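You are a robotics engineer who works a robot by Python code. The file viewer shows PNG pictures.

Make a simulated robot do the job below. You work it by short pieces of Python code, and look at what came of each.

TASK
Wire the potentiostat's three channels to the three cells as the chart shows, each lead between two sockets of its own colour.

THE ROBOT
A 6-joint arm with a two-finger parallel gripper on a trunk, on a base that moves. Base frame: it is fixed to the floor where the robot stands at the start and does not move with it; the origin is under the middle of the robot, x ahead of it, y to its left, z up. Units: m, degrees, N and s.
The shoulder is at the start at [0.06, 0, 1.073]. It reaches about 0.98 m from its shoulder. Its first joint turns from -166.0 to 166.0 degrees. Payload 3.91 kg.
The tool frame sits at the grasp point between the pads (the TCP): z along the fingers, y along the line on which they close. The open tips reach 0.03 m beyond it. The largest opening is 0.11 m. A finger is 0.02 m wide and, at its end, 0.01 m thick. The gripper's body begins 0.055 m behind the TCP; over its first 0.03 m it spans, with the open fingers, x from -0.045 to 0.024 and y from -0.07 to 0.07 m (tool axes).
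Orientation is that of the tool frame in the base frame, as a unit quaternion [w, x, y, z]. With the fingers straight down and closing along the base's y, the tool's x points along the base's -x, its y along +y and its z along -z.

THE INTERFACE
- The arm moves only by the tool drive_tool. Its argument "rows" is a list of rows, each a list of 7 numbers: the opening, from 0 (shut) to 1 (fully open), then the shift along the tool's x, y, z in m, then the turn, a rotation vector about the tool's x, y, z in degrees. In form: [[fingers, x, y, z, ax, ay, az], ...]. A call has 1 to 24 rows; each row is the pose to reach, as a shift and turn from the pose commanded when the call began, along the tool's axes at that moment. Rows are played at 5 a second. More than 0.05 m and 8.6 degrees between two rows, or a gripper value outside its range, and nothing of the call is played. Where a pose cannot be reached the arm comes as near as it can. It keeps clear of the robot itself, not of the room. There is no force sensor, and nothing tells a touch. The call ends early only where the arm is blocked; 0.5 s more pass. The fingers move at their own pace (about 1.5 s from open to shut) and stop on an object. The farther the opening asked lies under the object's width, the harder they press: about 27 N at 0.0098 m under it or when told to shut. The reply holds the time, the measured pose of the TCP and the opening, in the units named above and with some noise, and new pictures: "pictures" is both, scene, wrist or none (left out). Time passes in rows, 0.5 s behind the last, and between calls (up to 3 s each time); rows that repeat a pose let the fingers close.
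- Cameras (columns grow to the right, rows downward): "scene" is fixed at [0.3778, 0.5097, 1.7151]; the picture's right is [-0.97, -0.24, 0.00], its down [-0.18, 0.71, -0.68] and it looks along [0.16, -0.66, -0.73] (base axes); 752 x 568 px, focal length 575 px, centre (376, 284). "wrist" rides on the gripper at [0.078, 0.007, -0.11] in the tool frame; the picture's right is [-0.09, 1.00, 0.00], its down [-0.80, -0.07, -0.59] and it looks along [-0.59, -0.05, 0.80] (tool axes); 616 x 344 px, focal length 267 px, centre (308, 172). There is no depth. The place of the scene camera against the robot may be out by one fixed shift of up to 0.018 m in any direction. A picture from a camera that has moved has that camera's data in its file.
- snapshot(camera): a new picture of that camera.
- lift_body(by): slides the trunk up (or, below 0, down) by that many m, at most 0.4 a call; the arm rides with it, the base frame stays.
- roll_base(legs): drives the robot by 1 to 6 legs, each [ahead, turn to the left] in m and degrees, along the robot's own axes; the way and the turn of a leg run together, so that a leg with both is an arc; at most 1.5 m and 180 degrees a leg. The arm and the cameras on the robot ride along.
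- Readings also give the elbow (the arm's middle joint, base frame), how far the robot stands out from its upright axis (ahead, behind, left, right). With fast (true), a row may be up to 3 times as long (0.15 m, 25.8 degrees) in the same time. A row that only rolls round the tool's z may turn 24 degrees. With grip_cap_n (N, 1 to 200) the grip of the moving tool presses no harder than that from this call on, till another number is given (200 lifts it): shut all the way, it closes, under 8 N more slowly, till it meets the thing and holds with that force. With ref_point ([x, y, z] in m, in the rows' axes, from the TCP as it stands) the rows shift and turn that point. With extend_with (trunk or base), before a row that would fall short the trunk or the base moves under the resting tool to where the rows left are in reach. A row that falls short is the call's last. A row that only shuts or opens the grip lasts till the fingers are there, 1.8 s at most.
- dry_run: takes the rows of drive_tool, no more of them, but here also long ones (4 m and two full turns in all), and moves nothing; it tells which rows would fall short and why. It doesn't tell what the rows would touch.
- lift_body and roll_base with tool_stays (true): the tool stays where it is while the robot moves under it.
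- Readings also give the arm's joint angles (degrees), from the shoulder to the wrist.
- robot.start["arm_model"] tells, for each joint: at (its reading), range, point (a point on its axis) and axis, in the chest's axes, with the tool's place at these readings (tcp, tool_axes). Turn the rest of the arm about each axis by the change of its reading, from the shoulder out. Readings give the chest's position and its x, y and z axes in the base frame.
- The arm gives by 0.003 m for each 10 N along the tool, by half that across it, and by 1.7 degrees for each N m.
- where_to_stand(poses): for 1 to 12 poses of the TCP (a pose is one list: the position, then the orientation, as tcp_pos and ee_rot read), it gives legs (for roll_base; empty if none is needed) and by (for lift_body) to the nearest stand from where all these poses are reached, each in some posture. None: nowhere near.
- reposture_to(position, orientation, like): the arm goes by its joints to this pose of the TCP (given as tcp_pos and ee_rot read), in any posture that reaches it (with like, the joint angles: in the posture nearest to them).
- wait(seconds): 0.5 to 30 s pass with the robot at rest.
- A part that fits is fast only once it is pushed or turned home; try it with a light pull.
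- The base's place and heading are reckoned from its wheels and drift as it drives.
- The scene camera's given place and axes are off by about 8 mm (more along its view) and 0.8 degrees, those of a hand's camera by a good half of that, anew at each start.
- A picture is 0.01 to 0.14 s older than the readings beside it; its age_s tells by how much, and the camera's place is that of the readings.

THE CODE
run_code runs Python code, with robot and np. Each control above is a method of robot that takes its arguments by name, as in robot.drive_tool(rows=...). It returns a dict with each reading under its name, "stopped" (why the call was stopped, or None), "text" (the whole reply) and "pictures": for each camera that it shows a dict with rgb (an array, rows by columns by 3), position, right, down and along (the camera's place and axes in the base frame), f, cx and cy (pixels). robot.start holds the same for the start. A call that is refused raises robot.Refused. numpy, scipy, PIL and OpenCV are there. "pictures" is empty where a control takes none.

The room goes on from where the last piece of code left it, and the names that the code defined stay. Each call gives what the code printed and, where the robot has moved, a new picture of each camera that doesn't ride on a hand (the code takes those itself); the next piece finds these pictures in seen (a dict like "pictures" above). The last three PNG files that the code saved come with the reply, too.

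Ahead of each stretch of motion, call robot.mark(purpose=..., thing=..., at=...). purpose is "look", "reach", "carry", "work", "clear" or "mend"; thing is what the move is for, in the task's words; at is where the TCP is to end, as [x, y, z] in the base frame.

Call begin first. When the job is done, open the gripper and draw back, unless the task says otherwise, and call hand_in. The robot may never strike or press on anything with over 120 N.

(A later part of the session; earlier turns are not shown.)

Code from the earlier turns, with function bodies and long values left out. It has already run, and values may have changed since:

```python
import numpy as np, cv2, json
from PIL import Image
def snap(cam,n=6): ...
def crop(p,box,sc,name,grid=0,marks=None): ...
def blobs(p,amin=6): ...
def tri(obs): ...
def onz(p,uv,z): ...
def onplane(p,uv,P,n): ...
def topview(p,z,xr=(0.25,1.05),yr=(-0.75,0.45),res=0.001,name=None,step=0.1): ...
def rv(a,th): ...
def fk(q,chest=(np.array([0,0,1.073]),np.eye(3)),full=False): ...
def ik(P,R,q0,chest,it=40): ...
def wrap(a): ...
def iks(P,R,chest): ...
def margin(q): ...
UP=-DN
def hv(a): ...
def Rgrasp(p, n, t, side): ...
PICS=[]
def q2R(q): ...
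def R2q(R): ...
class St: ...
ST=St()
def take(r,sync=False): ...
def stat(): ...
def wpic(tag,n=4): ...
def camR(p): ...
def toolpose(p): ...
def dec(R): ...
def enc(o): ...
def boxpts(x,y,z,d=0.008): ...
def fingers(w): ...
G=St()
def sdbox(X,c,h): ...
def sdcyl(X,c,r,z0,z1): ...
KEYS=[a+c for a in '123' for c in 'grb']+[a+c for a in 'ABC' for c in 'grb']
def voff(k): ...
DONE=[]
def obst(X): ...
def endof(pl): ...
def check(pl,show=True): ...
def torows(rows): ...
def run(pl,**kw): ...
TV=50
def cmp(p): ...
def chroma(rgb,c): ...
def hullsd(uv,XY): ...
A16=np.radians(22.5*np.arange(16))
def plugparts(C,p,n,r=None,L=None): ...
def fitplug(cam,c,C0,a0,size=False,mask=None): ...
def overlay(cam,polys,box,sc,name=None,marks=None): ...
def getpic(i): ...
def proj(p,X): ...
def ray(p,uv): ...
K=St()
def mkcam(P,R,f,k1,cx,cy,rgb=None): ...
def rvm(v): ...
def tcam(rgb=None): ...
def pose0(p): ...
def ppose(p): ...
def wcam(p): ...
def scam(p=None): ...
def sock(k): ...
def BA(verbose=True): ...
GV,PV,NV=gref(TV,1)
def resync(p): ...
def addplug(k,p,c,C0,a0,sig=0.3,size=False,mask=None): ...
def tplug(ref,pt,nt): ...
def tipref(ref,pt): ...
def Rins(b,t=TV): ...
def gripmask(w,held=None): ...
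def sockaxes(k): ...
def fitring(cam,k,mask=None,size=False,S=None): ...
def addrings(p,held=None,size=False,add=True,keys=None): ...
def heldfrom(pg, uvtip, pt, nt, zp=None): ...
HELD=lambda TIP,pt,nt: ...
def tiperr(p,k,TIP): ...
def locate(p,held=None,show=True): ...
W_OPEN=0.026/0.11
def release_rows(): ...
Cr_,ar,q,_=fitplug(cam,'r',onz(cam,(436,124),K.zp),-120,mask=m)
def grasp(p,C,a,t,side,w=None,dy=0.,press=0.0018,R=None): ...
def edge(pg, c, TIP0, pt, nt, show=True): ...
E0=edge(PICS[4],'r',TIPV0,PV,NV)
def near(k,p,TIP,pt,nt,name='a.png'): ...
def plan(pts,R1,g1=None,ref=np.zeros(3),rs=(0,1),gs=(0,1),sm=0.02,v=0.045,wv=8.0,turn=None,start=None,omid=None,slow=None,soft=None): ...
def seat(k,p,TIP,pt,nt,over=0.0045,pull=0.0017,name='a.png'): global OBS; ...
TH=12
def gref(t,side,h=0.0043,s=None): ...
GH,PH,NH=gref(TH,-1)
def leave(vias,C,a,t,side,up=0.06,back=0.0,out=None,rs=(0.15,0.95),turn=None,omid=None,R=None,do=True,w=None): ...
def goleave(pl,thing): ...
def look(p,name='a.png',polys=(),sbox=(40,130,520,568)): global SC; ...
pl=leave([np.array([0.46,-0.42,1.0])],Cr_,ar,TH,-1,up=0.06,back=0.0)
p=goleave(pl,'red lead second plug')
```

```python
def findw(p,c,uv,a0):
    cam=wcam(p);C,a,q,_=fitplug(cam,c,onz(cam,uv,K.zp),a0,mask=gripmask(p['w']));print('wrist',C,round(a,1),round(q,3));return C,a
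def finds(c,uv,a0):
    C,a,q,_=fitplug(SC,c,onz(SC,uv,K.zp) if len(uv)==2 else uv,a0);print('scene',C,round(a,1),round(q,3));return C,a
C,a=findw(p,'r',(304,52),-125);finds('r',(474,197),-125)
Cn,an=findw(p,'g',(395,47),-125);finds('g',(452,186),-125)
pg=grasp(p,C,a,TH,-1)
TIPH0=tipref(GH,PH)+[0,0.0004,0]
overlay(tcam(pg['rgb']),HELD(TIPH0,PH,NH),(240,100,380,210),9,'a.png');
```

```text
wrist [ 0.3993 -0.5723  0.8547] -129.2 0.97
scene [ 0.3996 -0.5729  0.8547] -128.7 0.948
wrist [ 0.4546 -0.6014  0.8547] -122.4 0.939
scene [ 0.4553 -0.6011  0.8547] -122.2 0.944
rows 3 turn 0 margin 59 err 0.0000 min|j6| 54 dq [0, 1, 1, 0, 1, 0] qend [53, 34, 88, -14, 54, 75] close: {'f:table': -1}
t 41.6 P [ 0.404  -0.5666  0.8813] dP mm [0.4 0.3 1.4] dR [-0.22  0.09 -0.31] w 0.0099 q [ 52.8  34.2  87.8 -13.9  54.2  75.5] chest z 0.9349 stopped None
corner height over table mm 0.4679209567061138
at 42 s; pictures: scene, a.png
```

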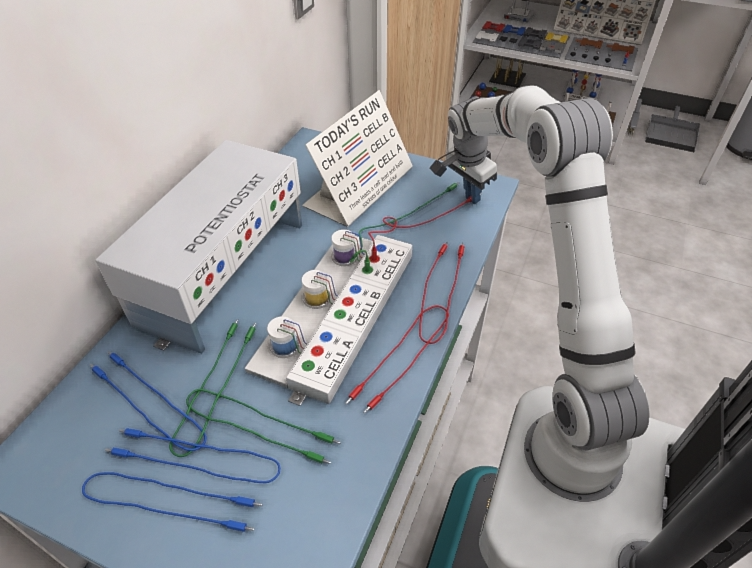

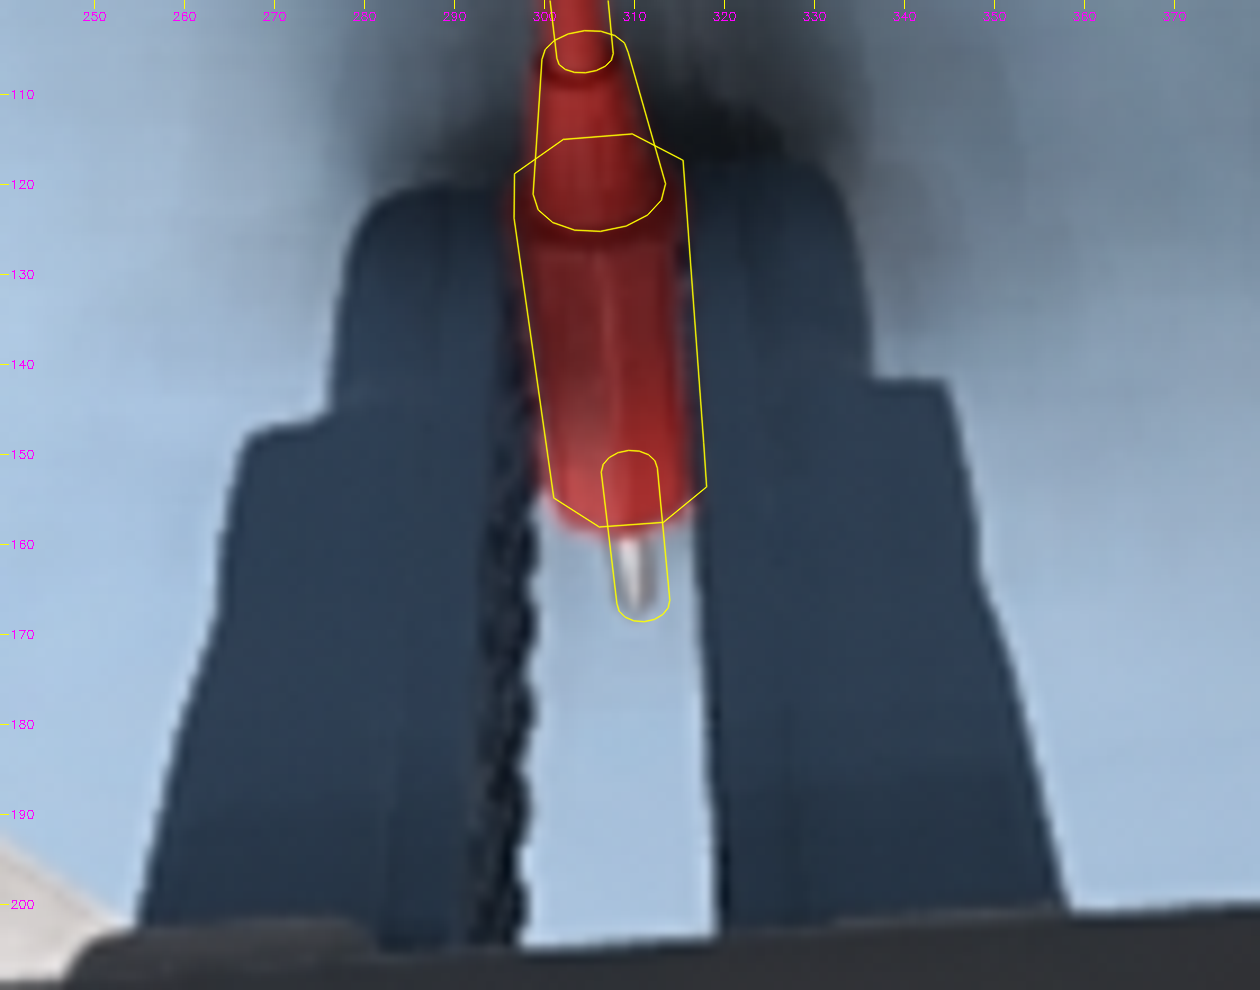

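```python
TIPH0=tipref(GH,PH)+[0,0.0001,0]
e=edge(pg,'r',TIPH0,PH,NH);print(e);TIP=TIPH0+PH*(e-E0)
RH=Rgrasp(hv(G.pang),UP,TH,-1);S=sock('2r');U=hv(G.pang);here=ST.CP+ST.CR@TIP
pl=plan([here+UP*0.10+np.array([0.02,0.03,0]),np.array([0.52,-0.45,1.02]),np.array([0.64,-0.26,1.03]),S-U*0.09+UP*0.015,S-U*0.035],RH,ref=TIP,rs=(0.08,0.85),sm=0.025,slow=0.015);check(pl)
robot.mark(purpose='carry',thing='red lead plug to channel 2 red socket',at=(S+U*0.014-RH@TIP).tolist())
run(pl);p=wpic('2r pre');cmp(p)
addrings(p,HELD(TIP,PH,NH));BA(False);print(K.d[p['i']]*1e3);tiperr(p,'2r',TIP)
look(p,polys=[sock(k)+0.011*(np.cos(A16)[:,None]*sockaxes(k)[0]+np.sin(A16)[:,None]*UP) for k in KEYS[:9]],sbox=(200,130,520,330))
```

```text
-0.013132075095176755
rows 20 turn 0 margin 45 err 0.0000 min|j6| 56 dq [4, 5, 5, 2, 5, 8] qend [9, 23, 85, 2, 60, -9] close: {'f:table': 20}
t 46.1 P [ 0.7253 -0.193   1.0118] dP mm [ 1.9 -0.8  0.6] dR [-0.07  0.02 -0.27] w 0.0099 q [ 8.9 23.4 84.2  1.7 60.6 -8.3] chest z 0.9349 stopped None
2r pre cam-based minus cmd mm [ 1.67 -1.52 -0.49] [-0.02  0.06 -0.21] reading-cmd [ 1.91 -0.83  0.58] [-0.07  0.02 -0.27]
2r pre {'1g': ([-1.8, -0.3], np.float64(0.99), np.float64(1.0)), '1r': ([-1.8, -0.3], np.float64(0.99), np.float64(0.7)), '1b': ([-1.9, -0.5], np.float64(0.99), np.float64(0.7)), '2r': ([-2.0, -0.4], np.float64(1.0), np.float64(0.3)), '3g': ([-2.3, -0.4], np.float64(1.0), np.float64(0.6)), '3r': ([-2.4, -0.6], np.float64(0.99), np.float64(0.6)), '3b': ([-2.7, -0.7], np.float64(0.99), np.float64(0.9))}
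cost 23.2 n 344 mt [ 0.817  -0.6817 -3.349 ] +- [0.5627 0.274  0.722 ] mr [-0.1998 -0.5273 -0.282 ] f 266.4 k1 0.0003 fg [-0.441   0.8029]
scene [ -2.8808   3.7053 -14.2241] [-0.167  -0.2716 -0.7559] 574.4 -0.0153 zp 0.8554+-0.6 pot [ 0.7906 -0.2055  0.9847] [0.7595 0.5122 0.4884] cell [ 0.5938 -0.1704  0.8851] [0.672  0.3961 0.419 ] ang -10.14 -10.08 pitch 34.04 125.04
[ 0.1898  0.3376  0.0414  0.0592 -0.0355  0.1538]
tip-socket mm: along row 0.91, across -0.41, off face 31.97
at 46 s; pictures: scene, a.png, s.png
```

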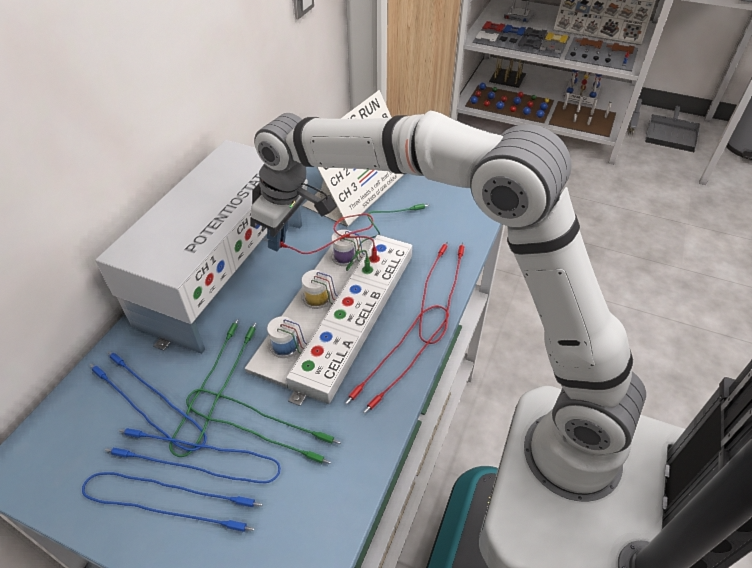

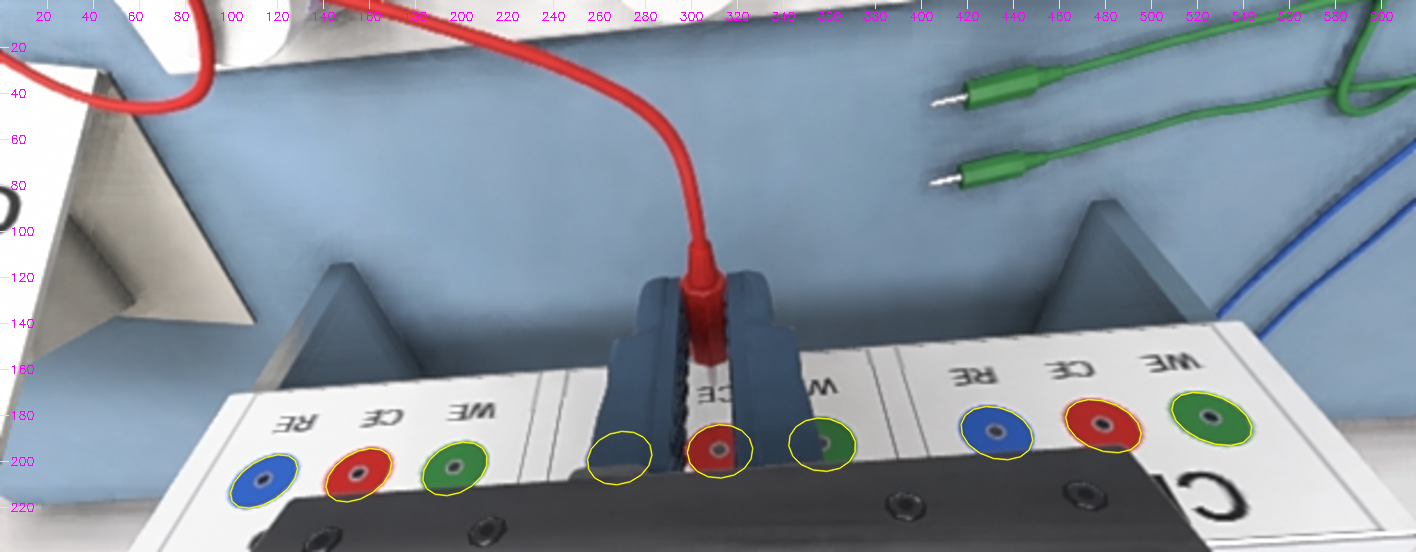

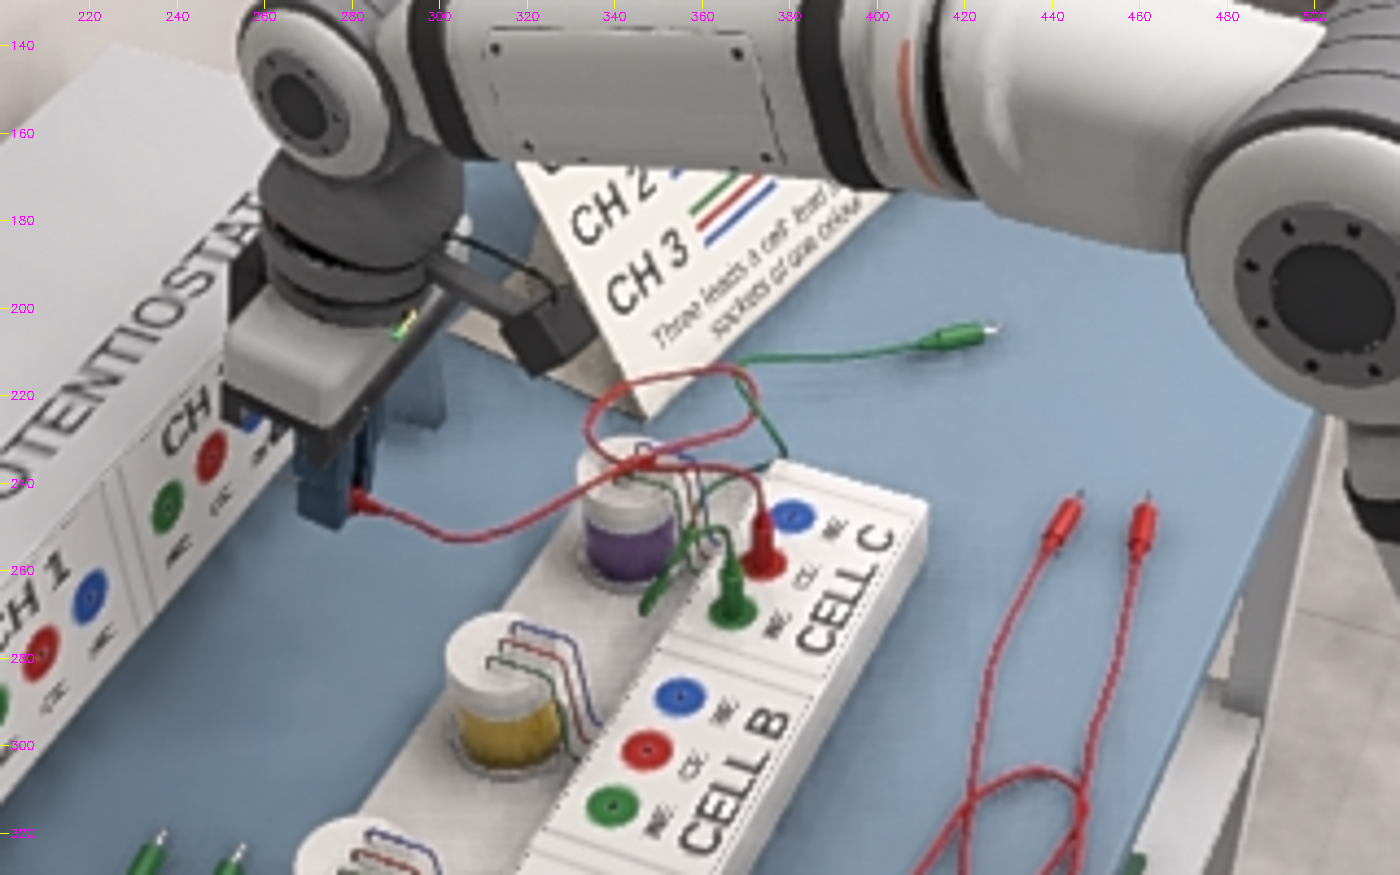

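```python
def tipfrom(p,k):
    P,R=ppose(p);return R.T@(sock(k)-sockaxes(k)[2]*0.014-P)
tag={q['tag']:q for q in PICS}
for nm,k in (('Cr in2','Cr'),('Cr pull','Cr'),('Cg pull','Cg')):
    T=tipfrom(tag[nm],k);print(nm,T,'n over corner',(T-[-.0095,0,.03])@NV)
TIPV0=tipfrom(tag['Cr pull'],'Cr');E0=edge(PICS[4],'r',TIPV0,PV,NV);print('E0',E0)
Pg,Rg=ppose(pg);print('H grip: axis over corner',K.zp-(Pg+Rg@[.0095,0,.03])[2],'V grip',[K.zp-(ppose(q)[0]+ppose(q)[1]@[-.0095,0,.03])[2] for q in (PICS[4],[q for q in PICS if q['tag']=='grip'][0])])
TIPH0=tipref(GH,PH)+[0,TIPV0[1],0]
e=edge(pg,'r',TIPH0,PH,NH);print(e);TIP=TIPH0+PH*(e-E0)
P,R=ppose(p);overlay(SC,[P+q@R.T for q in HELD(TIP,PH,NH)[:3]]+[P+boxpts((-.01,.01),(.005,.015),(0.012,.03),1)@R.T],(255,215,305,265),16,'b.png')
resync(p);S=sock('2r');RH=Rgrasp(hv(G.pang),UP,TH,-1);U=hv(G.pang)
pl=plan([S-U*0.005],RH,ref=TIP,v=0.012);check(pl);run(pl);p=wpic('2r near');near('2r',p,TIP,PH,NH);
```

```text
Cr in2 [0.0126 0.     0.0494] n over corner 0.004463701495020368
Cr pull [ 0.0118 -0.0006  0.0494] n over corner 0.003839928533933171
Cg pull [ 0.0136 -0.0002  0.0507] n over corner 0.004425460907568827
E0 -0.013418264047056493
H grip: axis over corner 0.0053379269734392665 V grip [np.float64(0.004541191189332383), np.float64(0.0050345390349730845)]
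-0.013042309166118562
rows 4 turn 0 margin 52 err 0.0000 min|j6| 61 dq [0, 1, 2, 0, 1, 0] qend [9, 28, 78, 2, 63, -8] close: {'f:pot': 23}
t 47.5 P [ 0.7518 -0.1974  1.0115] dP mm [-0.7  0.7 -0.2] dR [-0.07  0.02 -0.19] w 0.0099 q [ 8.6 27.2 78.1  1.6 62.8 -8. ] chest z 0.9349 stopped None
2r near d [-0.2  0.4  0.9 -0.  -0.   0.8] {'1g': [0.0, -0.0], '1r': [0.0, -0.0], '1b': [-0.0, 0.0], '3g': [-0.0, 0.0], '3r': [0.0, 0.0], '3b': [0.0, -0.0]}
tip-socket mm: along row -0.13, across 0.49, off face 6.02
at 49 s; pictures: scene, b.png, a.png
```

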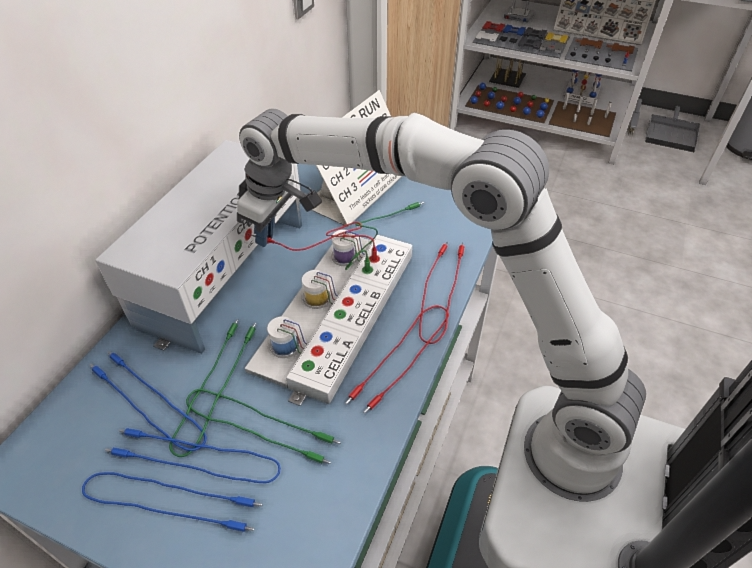

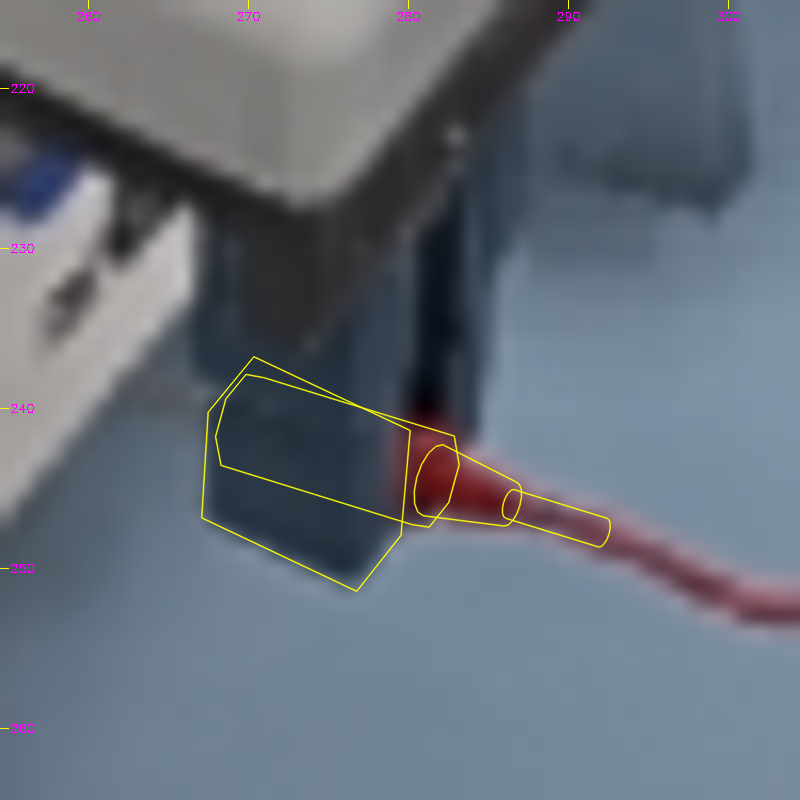

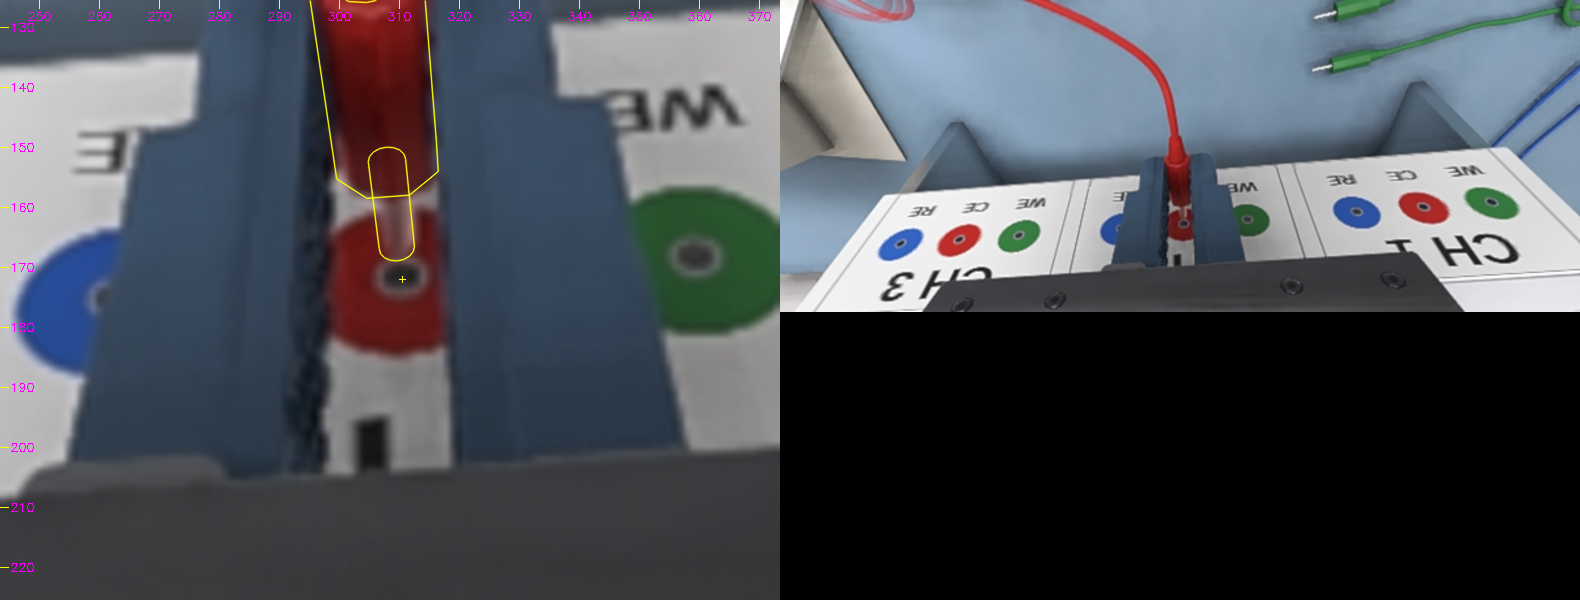

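```python
TIPV0=tipfrom(tag['Cr in2'],'Cr');TIPV0[1]=0;E0=edge(PICS[4],'r',TIPV0,PV,NV);print(E0)
TIPH0=tipref(gref(TH,-1,h=0.0048)[0],PH)
e=edge(pg,'r',TIPH0,PH,NH);TIP=TIPH0+PH*(e-E0);print(e);tiperr(p,'2r',TIP)
ST.thing='red lead plug'
ok=seat('2r',p,TIP,PH,NH,over=0.0038,pull=0.0013)
```

```text
-0.014092462749406749
-0.013577350294403788
tip-socket mm: along row 0.43, across 0.99, off face 5.88
t 50.5 P [ 0.7719 -0.2025  1.0115] dP mm [-2.8  0.2  0.3] dR [ 0.09  0.58 -0.19] w 0.0099 q [ 8.4 30.9 72.3  1.5 65.5 -7.7] chest z 0.9358 stopped None
tip-socket mm: along row 0.13, across 0.14, off face -13.73
t 51.1 P [ 0.7717 -0.2025  1.0112] dP mm [ 2.3 -0.8  0. ] dR [-0.07  0.02 -0.19] w 0.0099 q [ 8.4 30.3 73.2  1.6 64.6 -7.7] chest z 0.9358 stopped None
tip-socket mm: along row 0.10, across 0.17, off face -13.73
SEATED
at 51 s; pictures: scene, a.png
```

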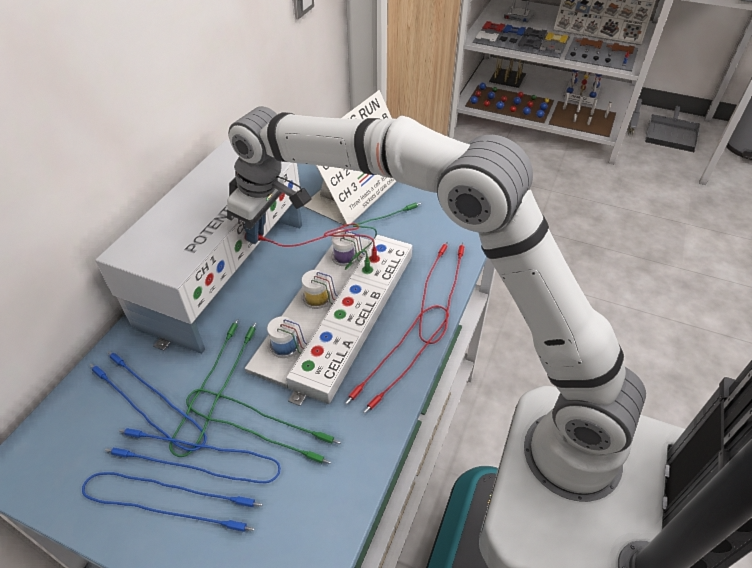

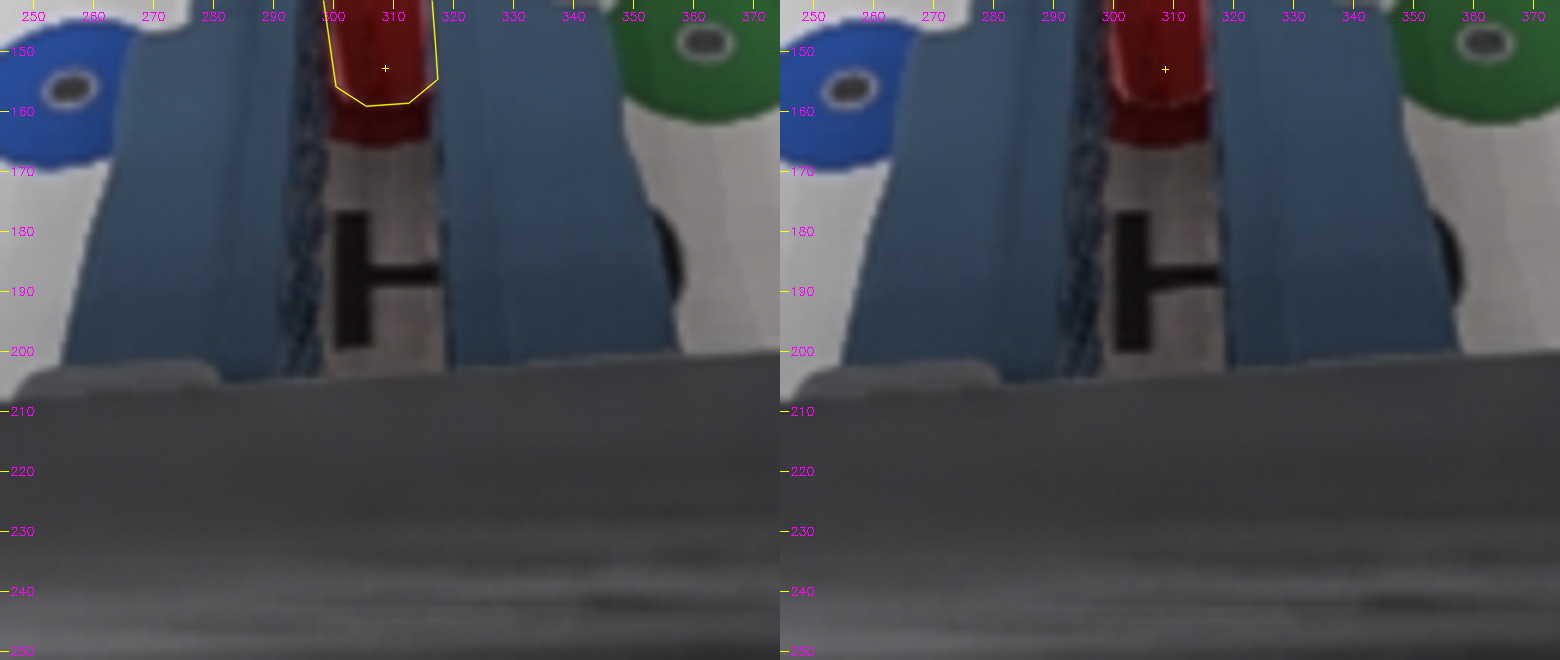

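```python
DONE.append('2r')
SC=scam(snap('scene',8))
C,a=finds('g',(412,207),-140)
overlay(SC,plugparts(C,hv(a),UP),(300,170,440,280),10,'a.png')
for n,uv in {'chartL':(347.5,225),'chartR':(412,165.5),'base':(302.5,204.5)}.items(): print(n,onz(SC,uv,0.85))
A=onz(SC,(347.5,225),0.85);B=onz(SC,(412,165.5),0.85);d=(B-A)/np.linalg.norm(B-A);print(np.degrees(np.arctan2(d[1],d[0])))
print(onplane(SC,(305.3,143.7),A,d),onplane(SC,(379,89.5),B,d))
pl=leave([np.array([0.64,-0.30,1.06]),C+np.array([0.0,0.03,0.14])],C,a,TH,-1,up=0.06,out=UP*0.05-U*0.02)
```

```text
scene [ 0.5356 -0.5084  0.8554] -137.0 0.941
chartL [ 0.6625 -0.4188  0.85  ]
chartR [ 0.5641 -0.6725  0.85  ]
base [ 0.7833 -0.4647  0.85  ]
-111.21730248217227
[ 0.7563 -0.4552  1.0242] [ 0.6573 -0.7087  1.0241]
rows 20 turn 0 margin 38 err 0.0000 min|j6| 66 dq [3, 3, 2, 1, 3, 8] qend [39, 36, 75, -13, 69, 94] close: {'f:pot': 13, 'f:plugs': 9}
at 51 s; pictures: a.png
```

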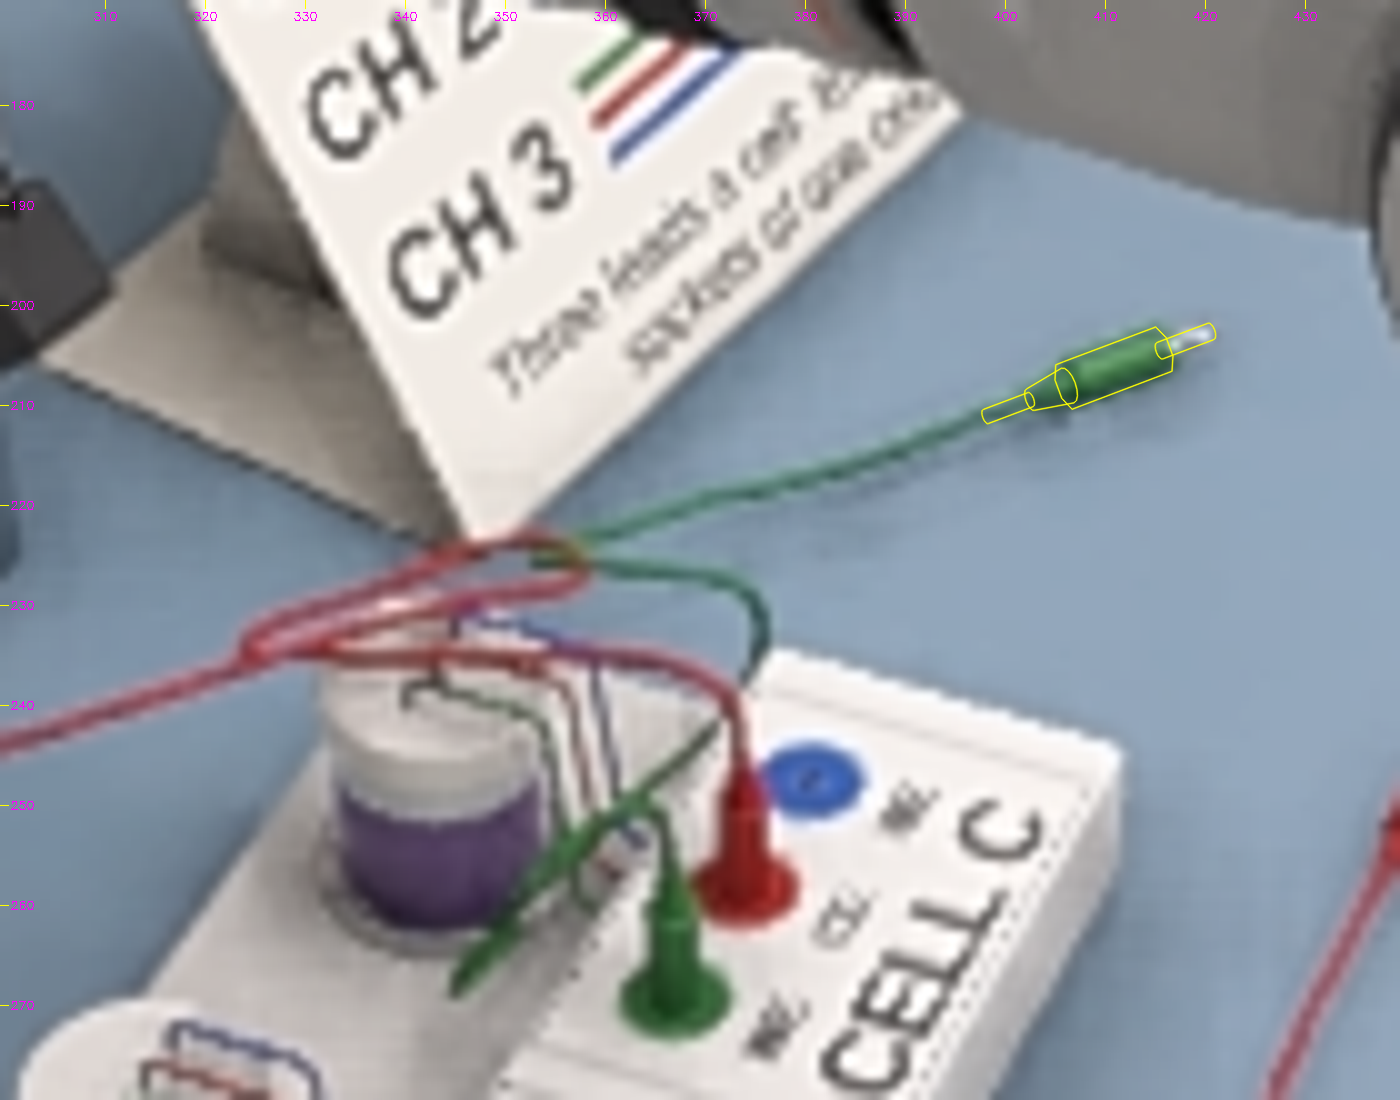

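```python
def obst(X):
    M=np.stack([hv(G.ang),hv(G.ang+90),UP],1);a=(X-G.pot)@M;b=(X-G.cell)@M;zt=0.85
    o={'table':X[...,2]-zt,'pot':sdbox(a,[.09,0,0],[.09,.2,.046]),'leg':np.minimum(sdbox(a,[.09,.189,-.09],[.09,.006,.05]),sdbox(a,[.09,-.189,-.09],[.09,.006,.05])),
       'panel':sdbox(b,[-.017,0,-.02],[.041,.2,.02]),'board':sdbox(b,[.068,0,zt-G.cell[2]],[.046,.2,.007]),
       'cells':np.min([sdcyl(b,[.064,v],.027,-.04,.04) for v in(-G.gp,0,G.gp)],0),'wall':0.235-a[...,0]}
    c=(X-np.array([0.6625,-0.4188,zt]))@np.stack([hv(-21.2),hv(68.8),UP],1)
    o['chart']=np.maximum(sdbox(c,[.065,-.136,.088],[.065,.137,.09]),(c[...,2]*0.5-c[...,0]*0.866))
    if DONE: o['plugs']=np.min([sdbox(a,[-.018,voff(k),0],[.018,.0055,.0055]) if k[0] in '123' else sdcyl(b,[0,voff(k)],.0055,0,.036) for k in DONE],0)
    return o
CAMB=np.vstack([boxpts((.066,.108),(-.01,.024),(-.145,-.1),.012),boxpts((.03,.08),(0,.014),(-.145,-.125),.012)])
pl=leave([np.array([0.64,-0.30,1.06]),C+np.array([0.0,0.03,0.14])],C,a,TH,-1,up=0.055,out=UP*0.05-U*0.02)
check(plan([C],pl['rows'][-1][1],ref=GH,start=endof(pl)))
p=goleave(pl,'green lead second plug')
look(p,polys=plugparts(C,hv(a),UP),sbox=(200,130,520,330))
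```

```text
rows 20 turn 0 margin 39 err 0.0000 min|j6| 66 dq [3, 3, 3, 1, 3, 8] qend [39, 36, 76, -13, 69, 94] close: {'f:pot': 13, 'f:plugs': 10}
rows 3 turn 0 margin 48 err 0.0000 min|j6| 62 dq [0, 1, 2, 0, 3, 1] qend [39, 39, 80, -14, 62, 96] close: {'f:table': 1}
t 52.8 P [ 0.7142 -0.2274  1.0684] dP mm [-2.8 -0.8 -0.1] dR [-0.25 -0.11 -0.12] w 0.026 q [12.5 22.6 76.3  2.  69.6 -7.6] chest z 0.9358 stopped None
t 56.7 P [ 0.5401 -0.5049  0.9366] dP mm [-0.6 -1.2 -0.8] dR [0.18 0.29 0.01] w 0.026 q [ 38.9  36.   75.3 -13.   69.3  93.7] chest z 0.9358 stopped None
at 57 s; pictures: scene, a.png, s.png
```

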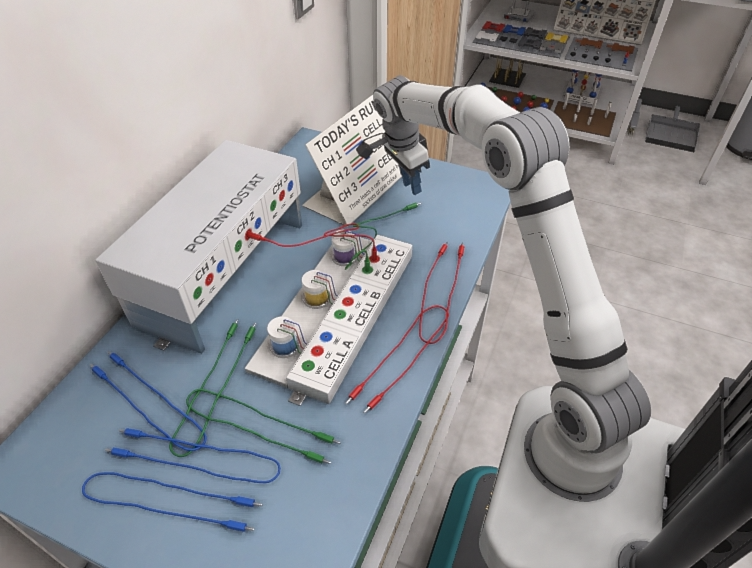

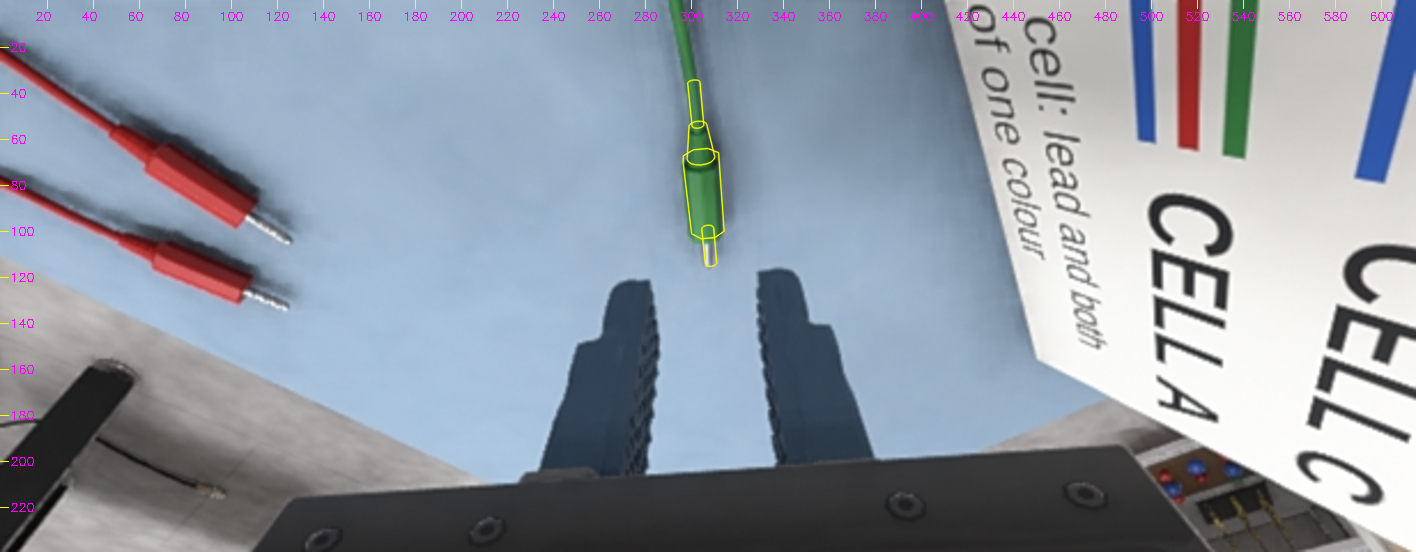

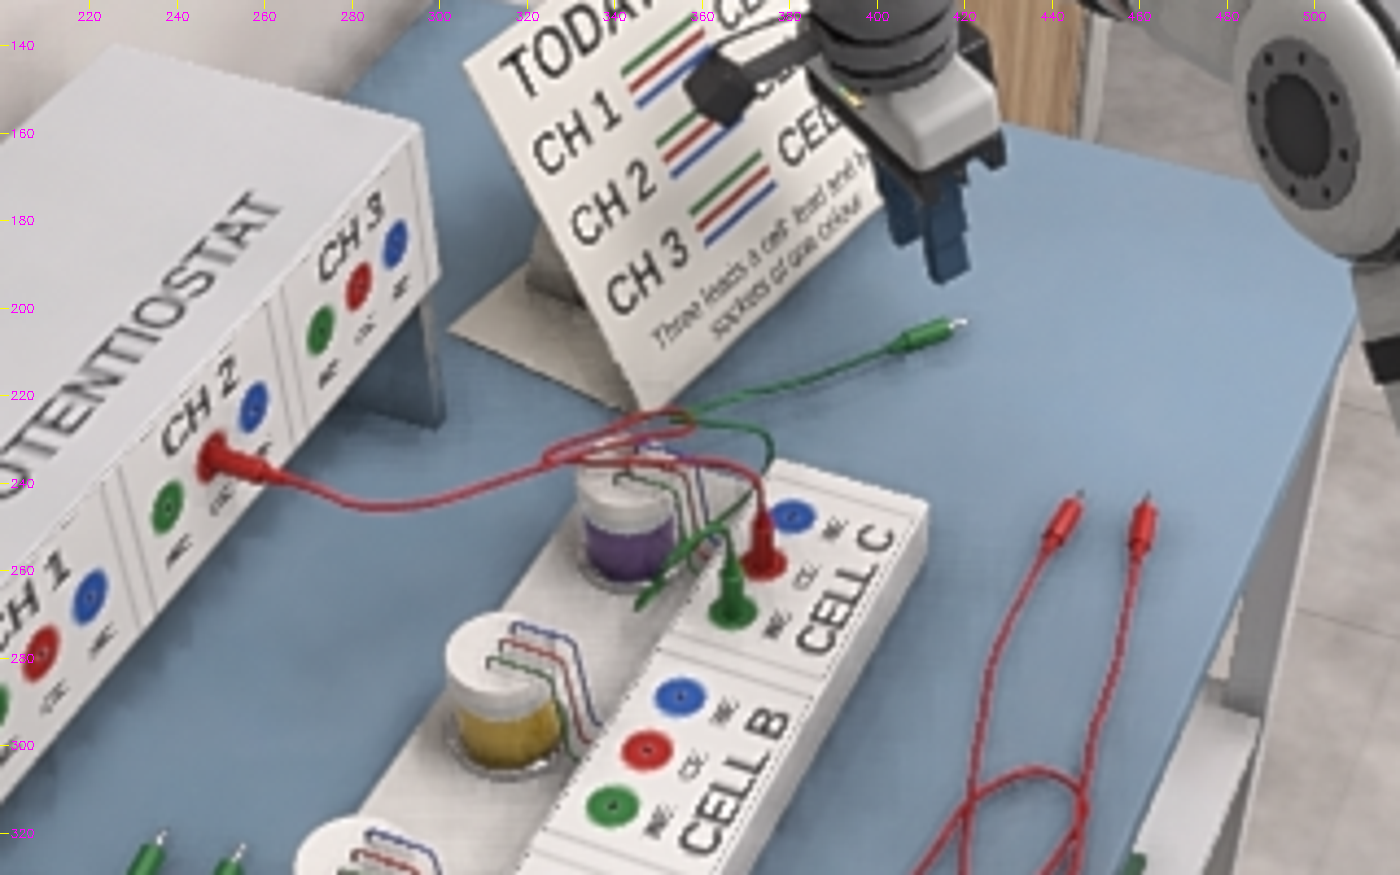

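```python
C,a=findw(p,'g',(305,85),a)
pg=grasp(p,C,a,TH,-1)
def held(pg,c,side,name='a.png'):
    T0,pt,nt=(TIPV0,PV,NV) if side>0 else (TIPH0,PH,NH)
    e=edge(pg,c,T0,pt,nt);T=T0+pt*(e-E0);print('axial shift mm %.1f'%((e-E0)*1e3),'w',pg['w'])
    overlay(tcam(pg['rgb']),HELD(T,pt,nt),(240,85,380,200),7,name);return T
TIP=held(pg,'g',-1)
S=sock('2g');here=ST.CP+ST.CR@TIP
pl=plan([here+UP*0.11+np.array([0.02,0.04,0]),np.array([0.60,-0.36,1.04]),np.array([0.66,-0.22,1.04]),S-U*0.07+UP*0.01,S-U*0.005],RH,ref=TIP,rs=(0.08,0.8),sm=0.02,slow=0.008);check(pl);
```

```text
wrist [ 0.5338 -0.5095  0.8554] -138.1 0.966
rows 3 turn 0 margin 51 err 0.0000 min|j6| 62 dq [0, 1, 1, 0, 1, 0] qend [39, 39, 80, -14, 62, 97] close: {'f:table': -1}
t 58.9 P [ 0.5411 -0.5047  0.882 ] dP mm [2.1 0.2 1.4] dR [-0.23  0.09  0.07] w 0.01 q [ 38.7  38.9  79.3 -13.7  62.6  96.8] chest z 0.9358 stopped None
corner height over table mm -0.12143855183255337
axial shift mm 1.3 w 0.01
rows 22 turn 0 margin 41 err 0.0000 min|j6| 60 dq [4, 5, 6, 1, 4, 8] qend [5, 27, 79, 1, 62, -5] close: {'f:table': 20, 'f:pot': 24, 'f:plugs': 18}
at 59 s; pictures: scene, a.png
```

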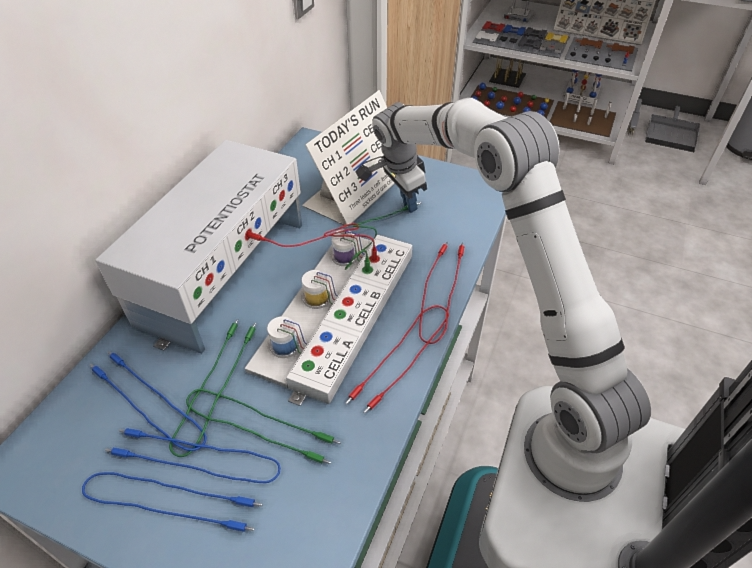

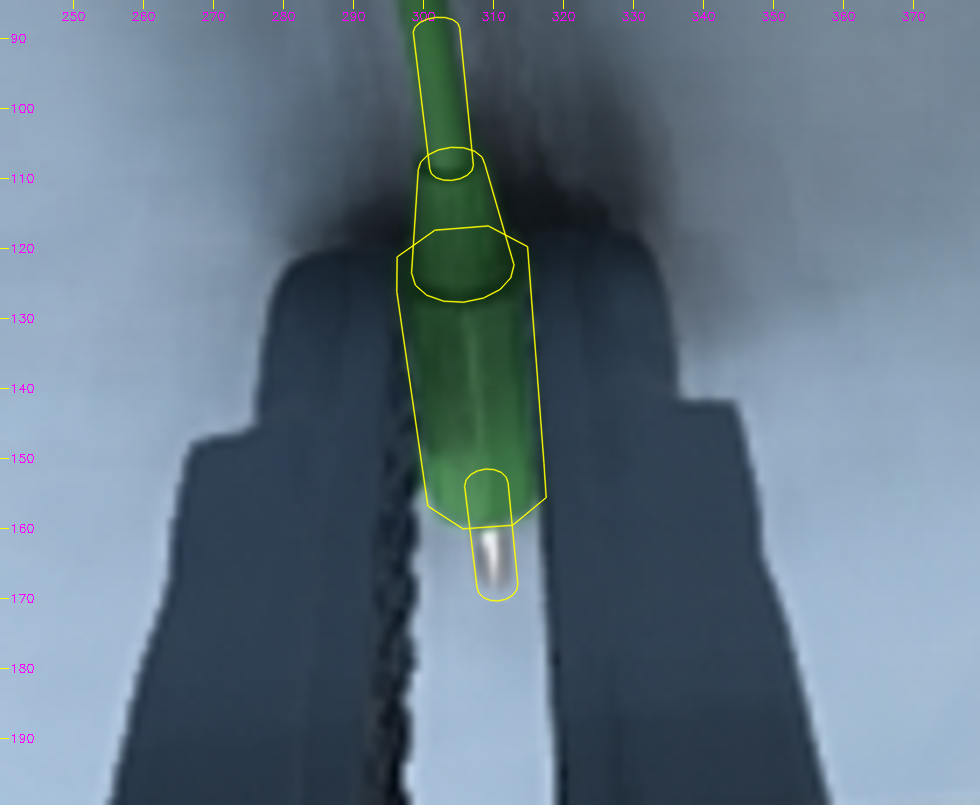

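```python
robot.mark(purpose='carry',thing='green lead plug to channel 2 green socket',at=(S+U*0.014-RH@TIP).tolist())
run(pl);p=wpic('2g near');near('2g',p,TIP,PH,NH);print(edge(p,'g',TIP,PH,NH)-E0)
crop(scam(snap('scene',4)),(200,150,440,330),5,'s.png',20);
```

```text
t 63.8 P [ 0.7602 -0.1622  1.0117] dP mm [2.8 2.8 0.5] dR [0.15 0.23 0.05] w 0.0099 q [ 5.1 27.1 78.4  1.1 62.8 -4.4] chest z 0.9358 stopped None
2g near d [-0.3 -0.8  0.3  1.1 -0.2  0.8] {'1g': [0.1, 0.0], '1r': [0.0, 0.0], '1b': [-0.1, -0.1], '2b': [-0.1, -0.0], '3g': [-0.0, 0.0], '3r': [0.0, -0.0], '3b': [0.1, 0.0]}
tip-socket mm: along row 3.08, across -0.06, off face 3.82
-0.0005168485566973656
at 64 s; pictures: scene, a.png, s.png
```

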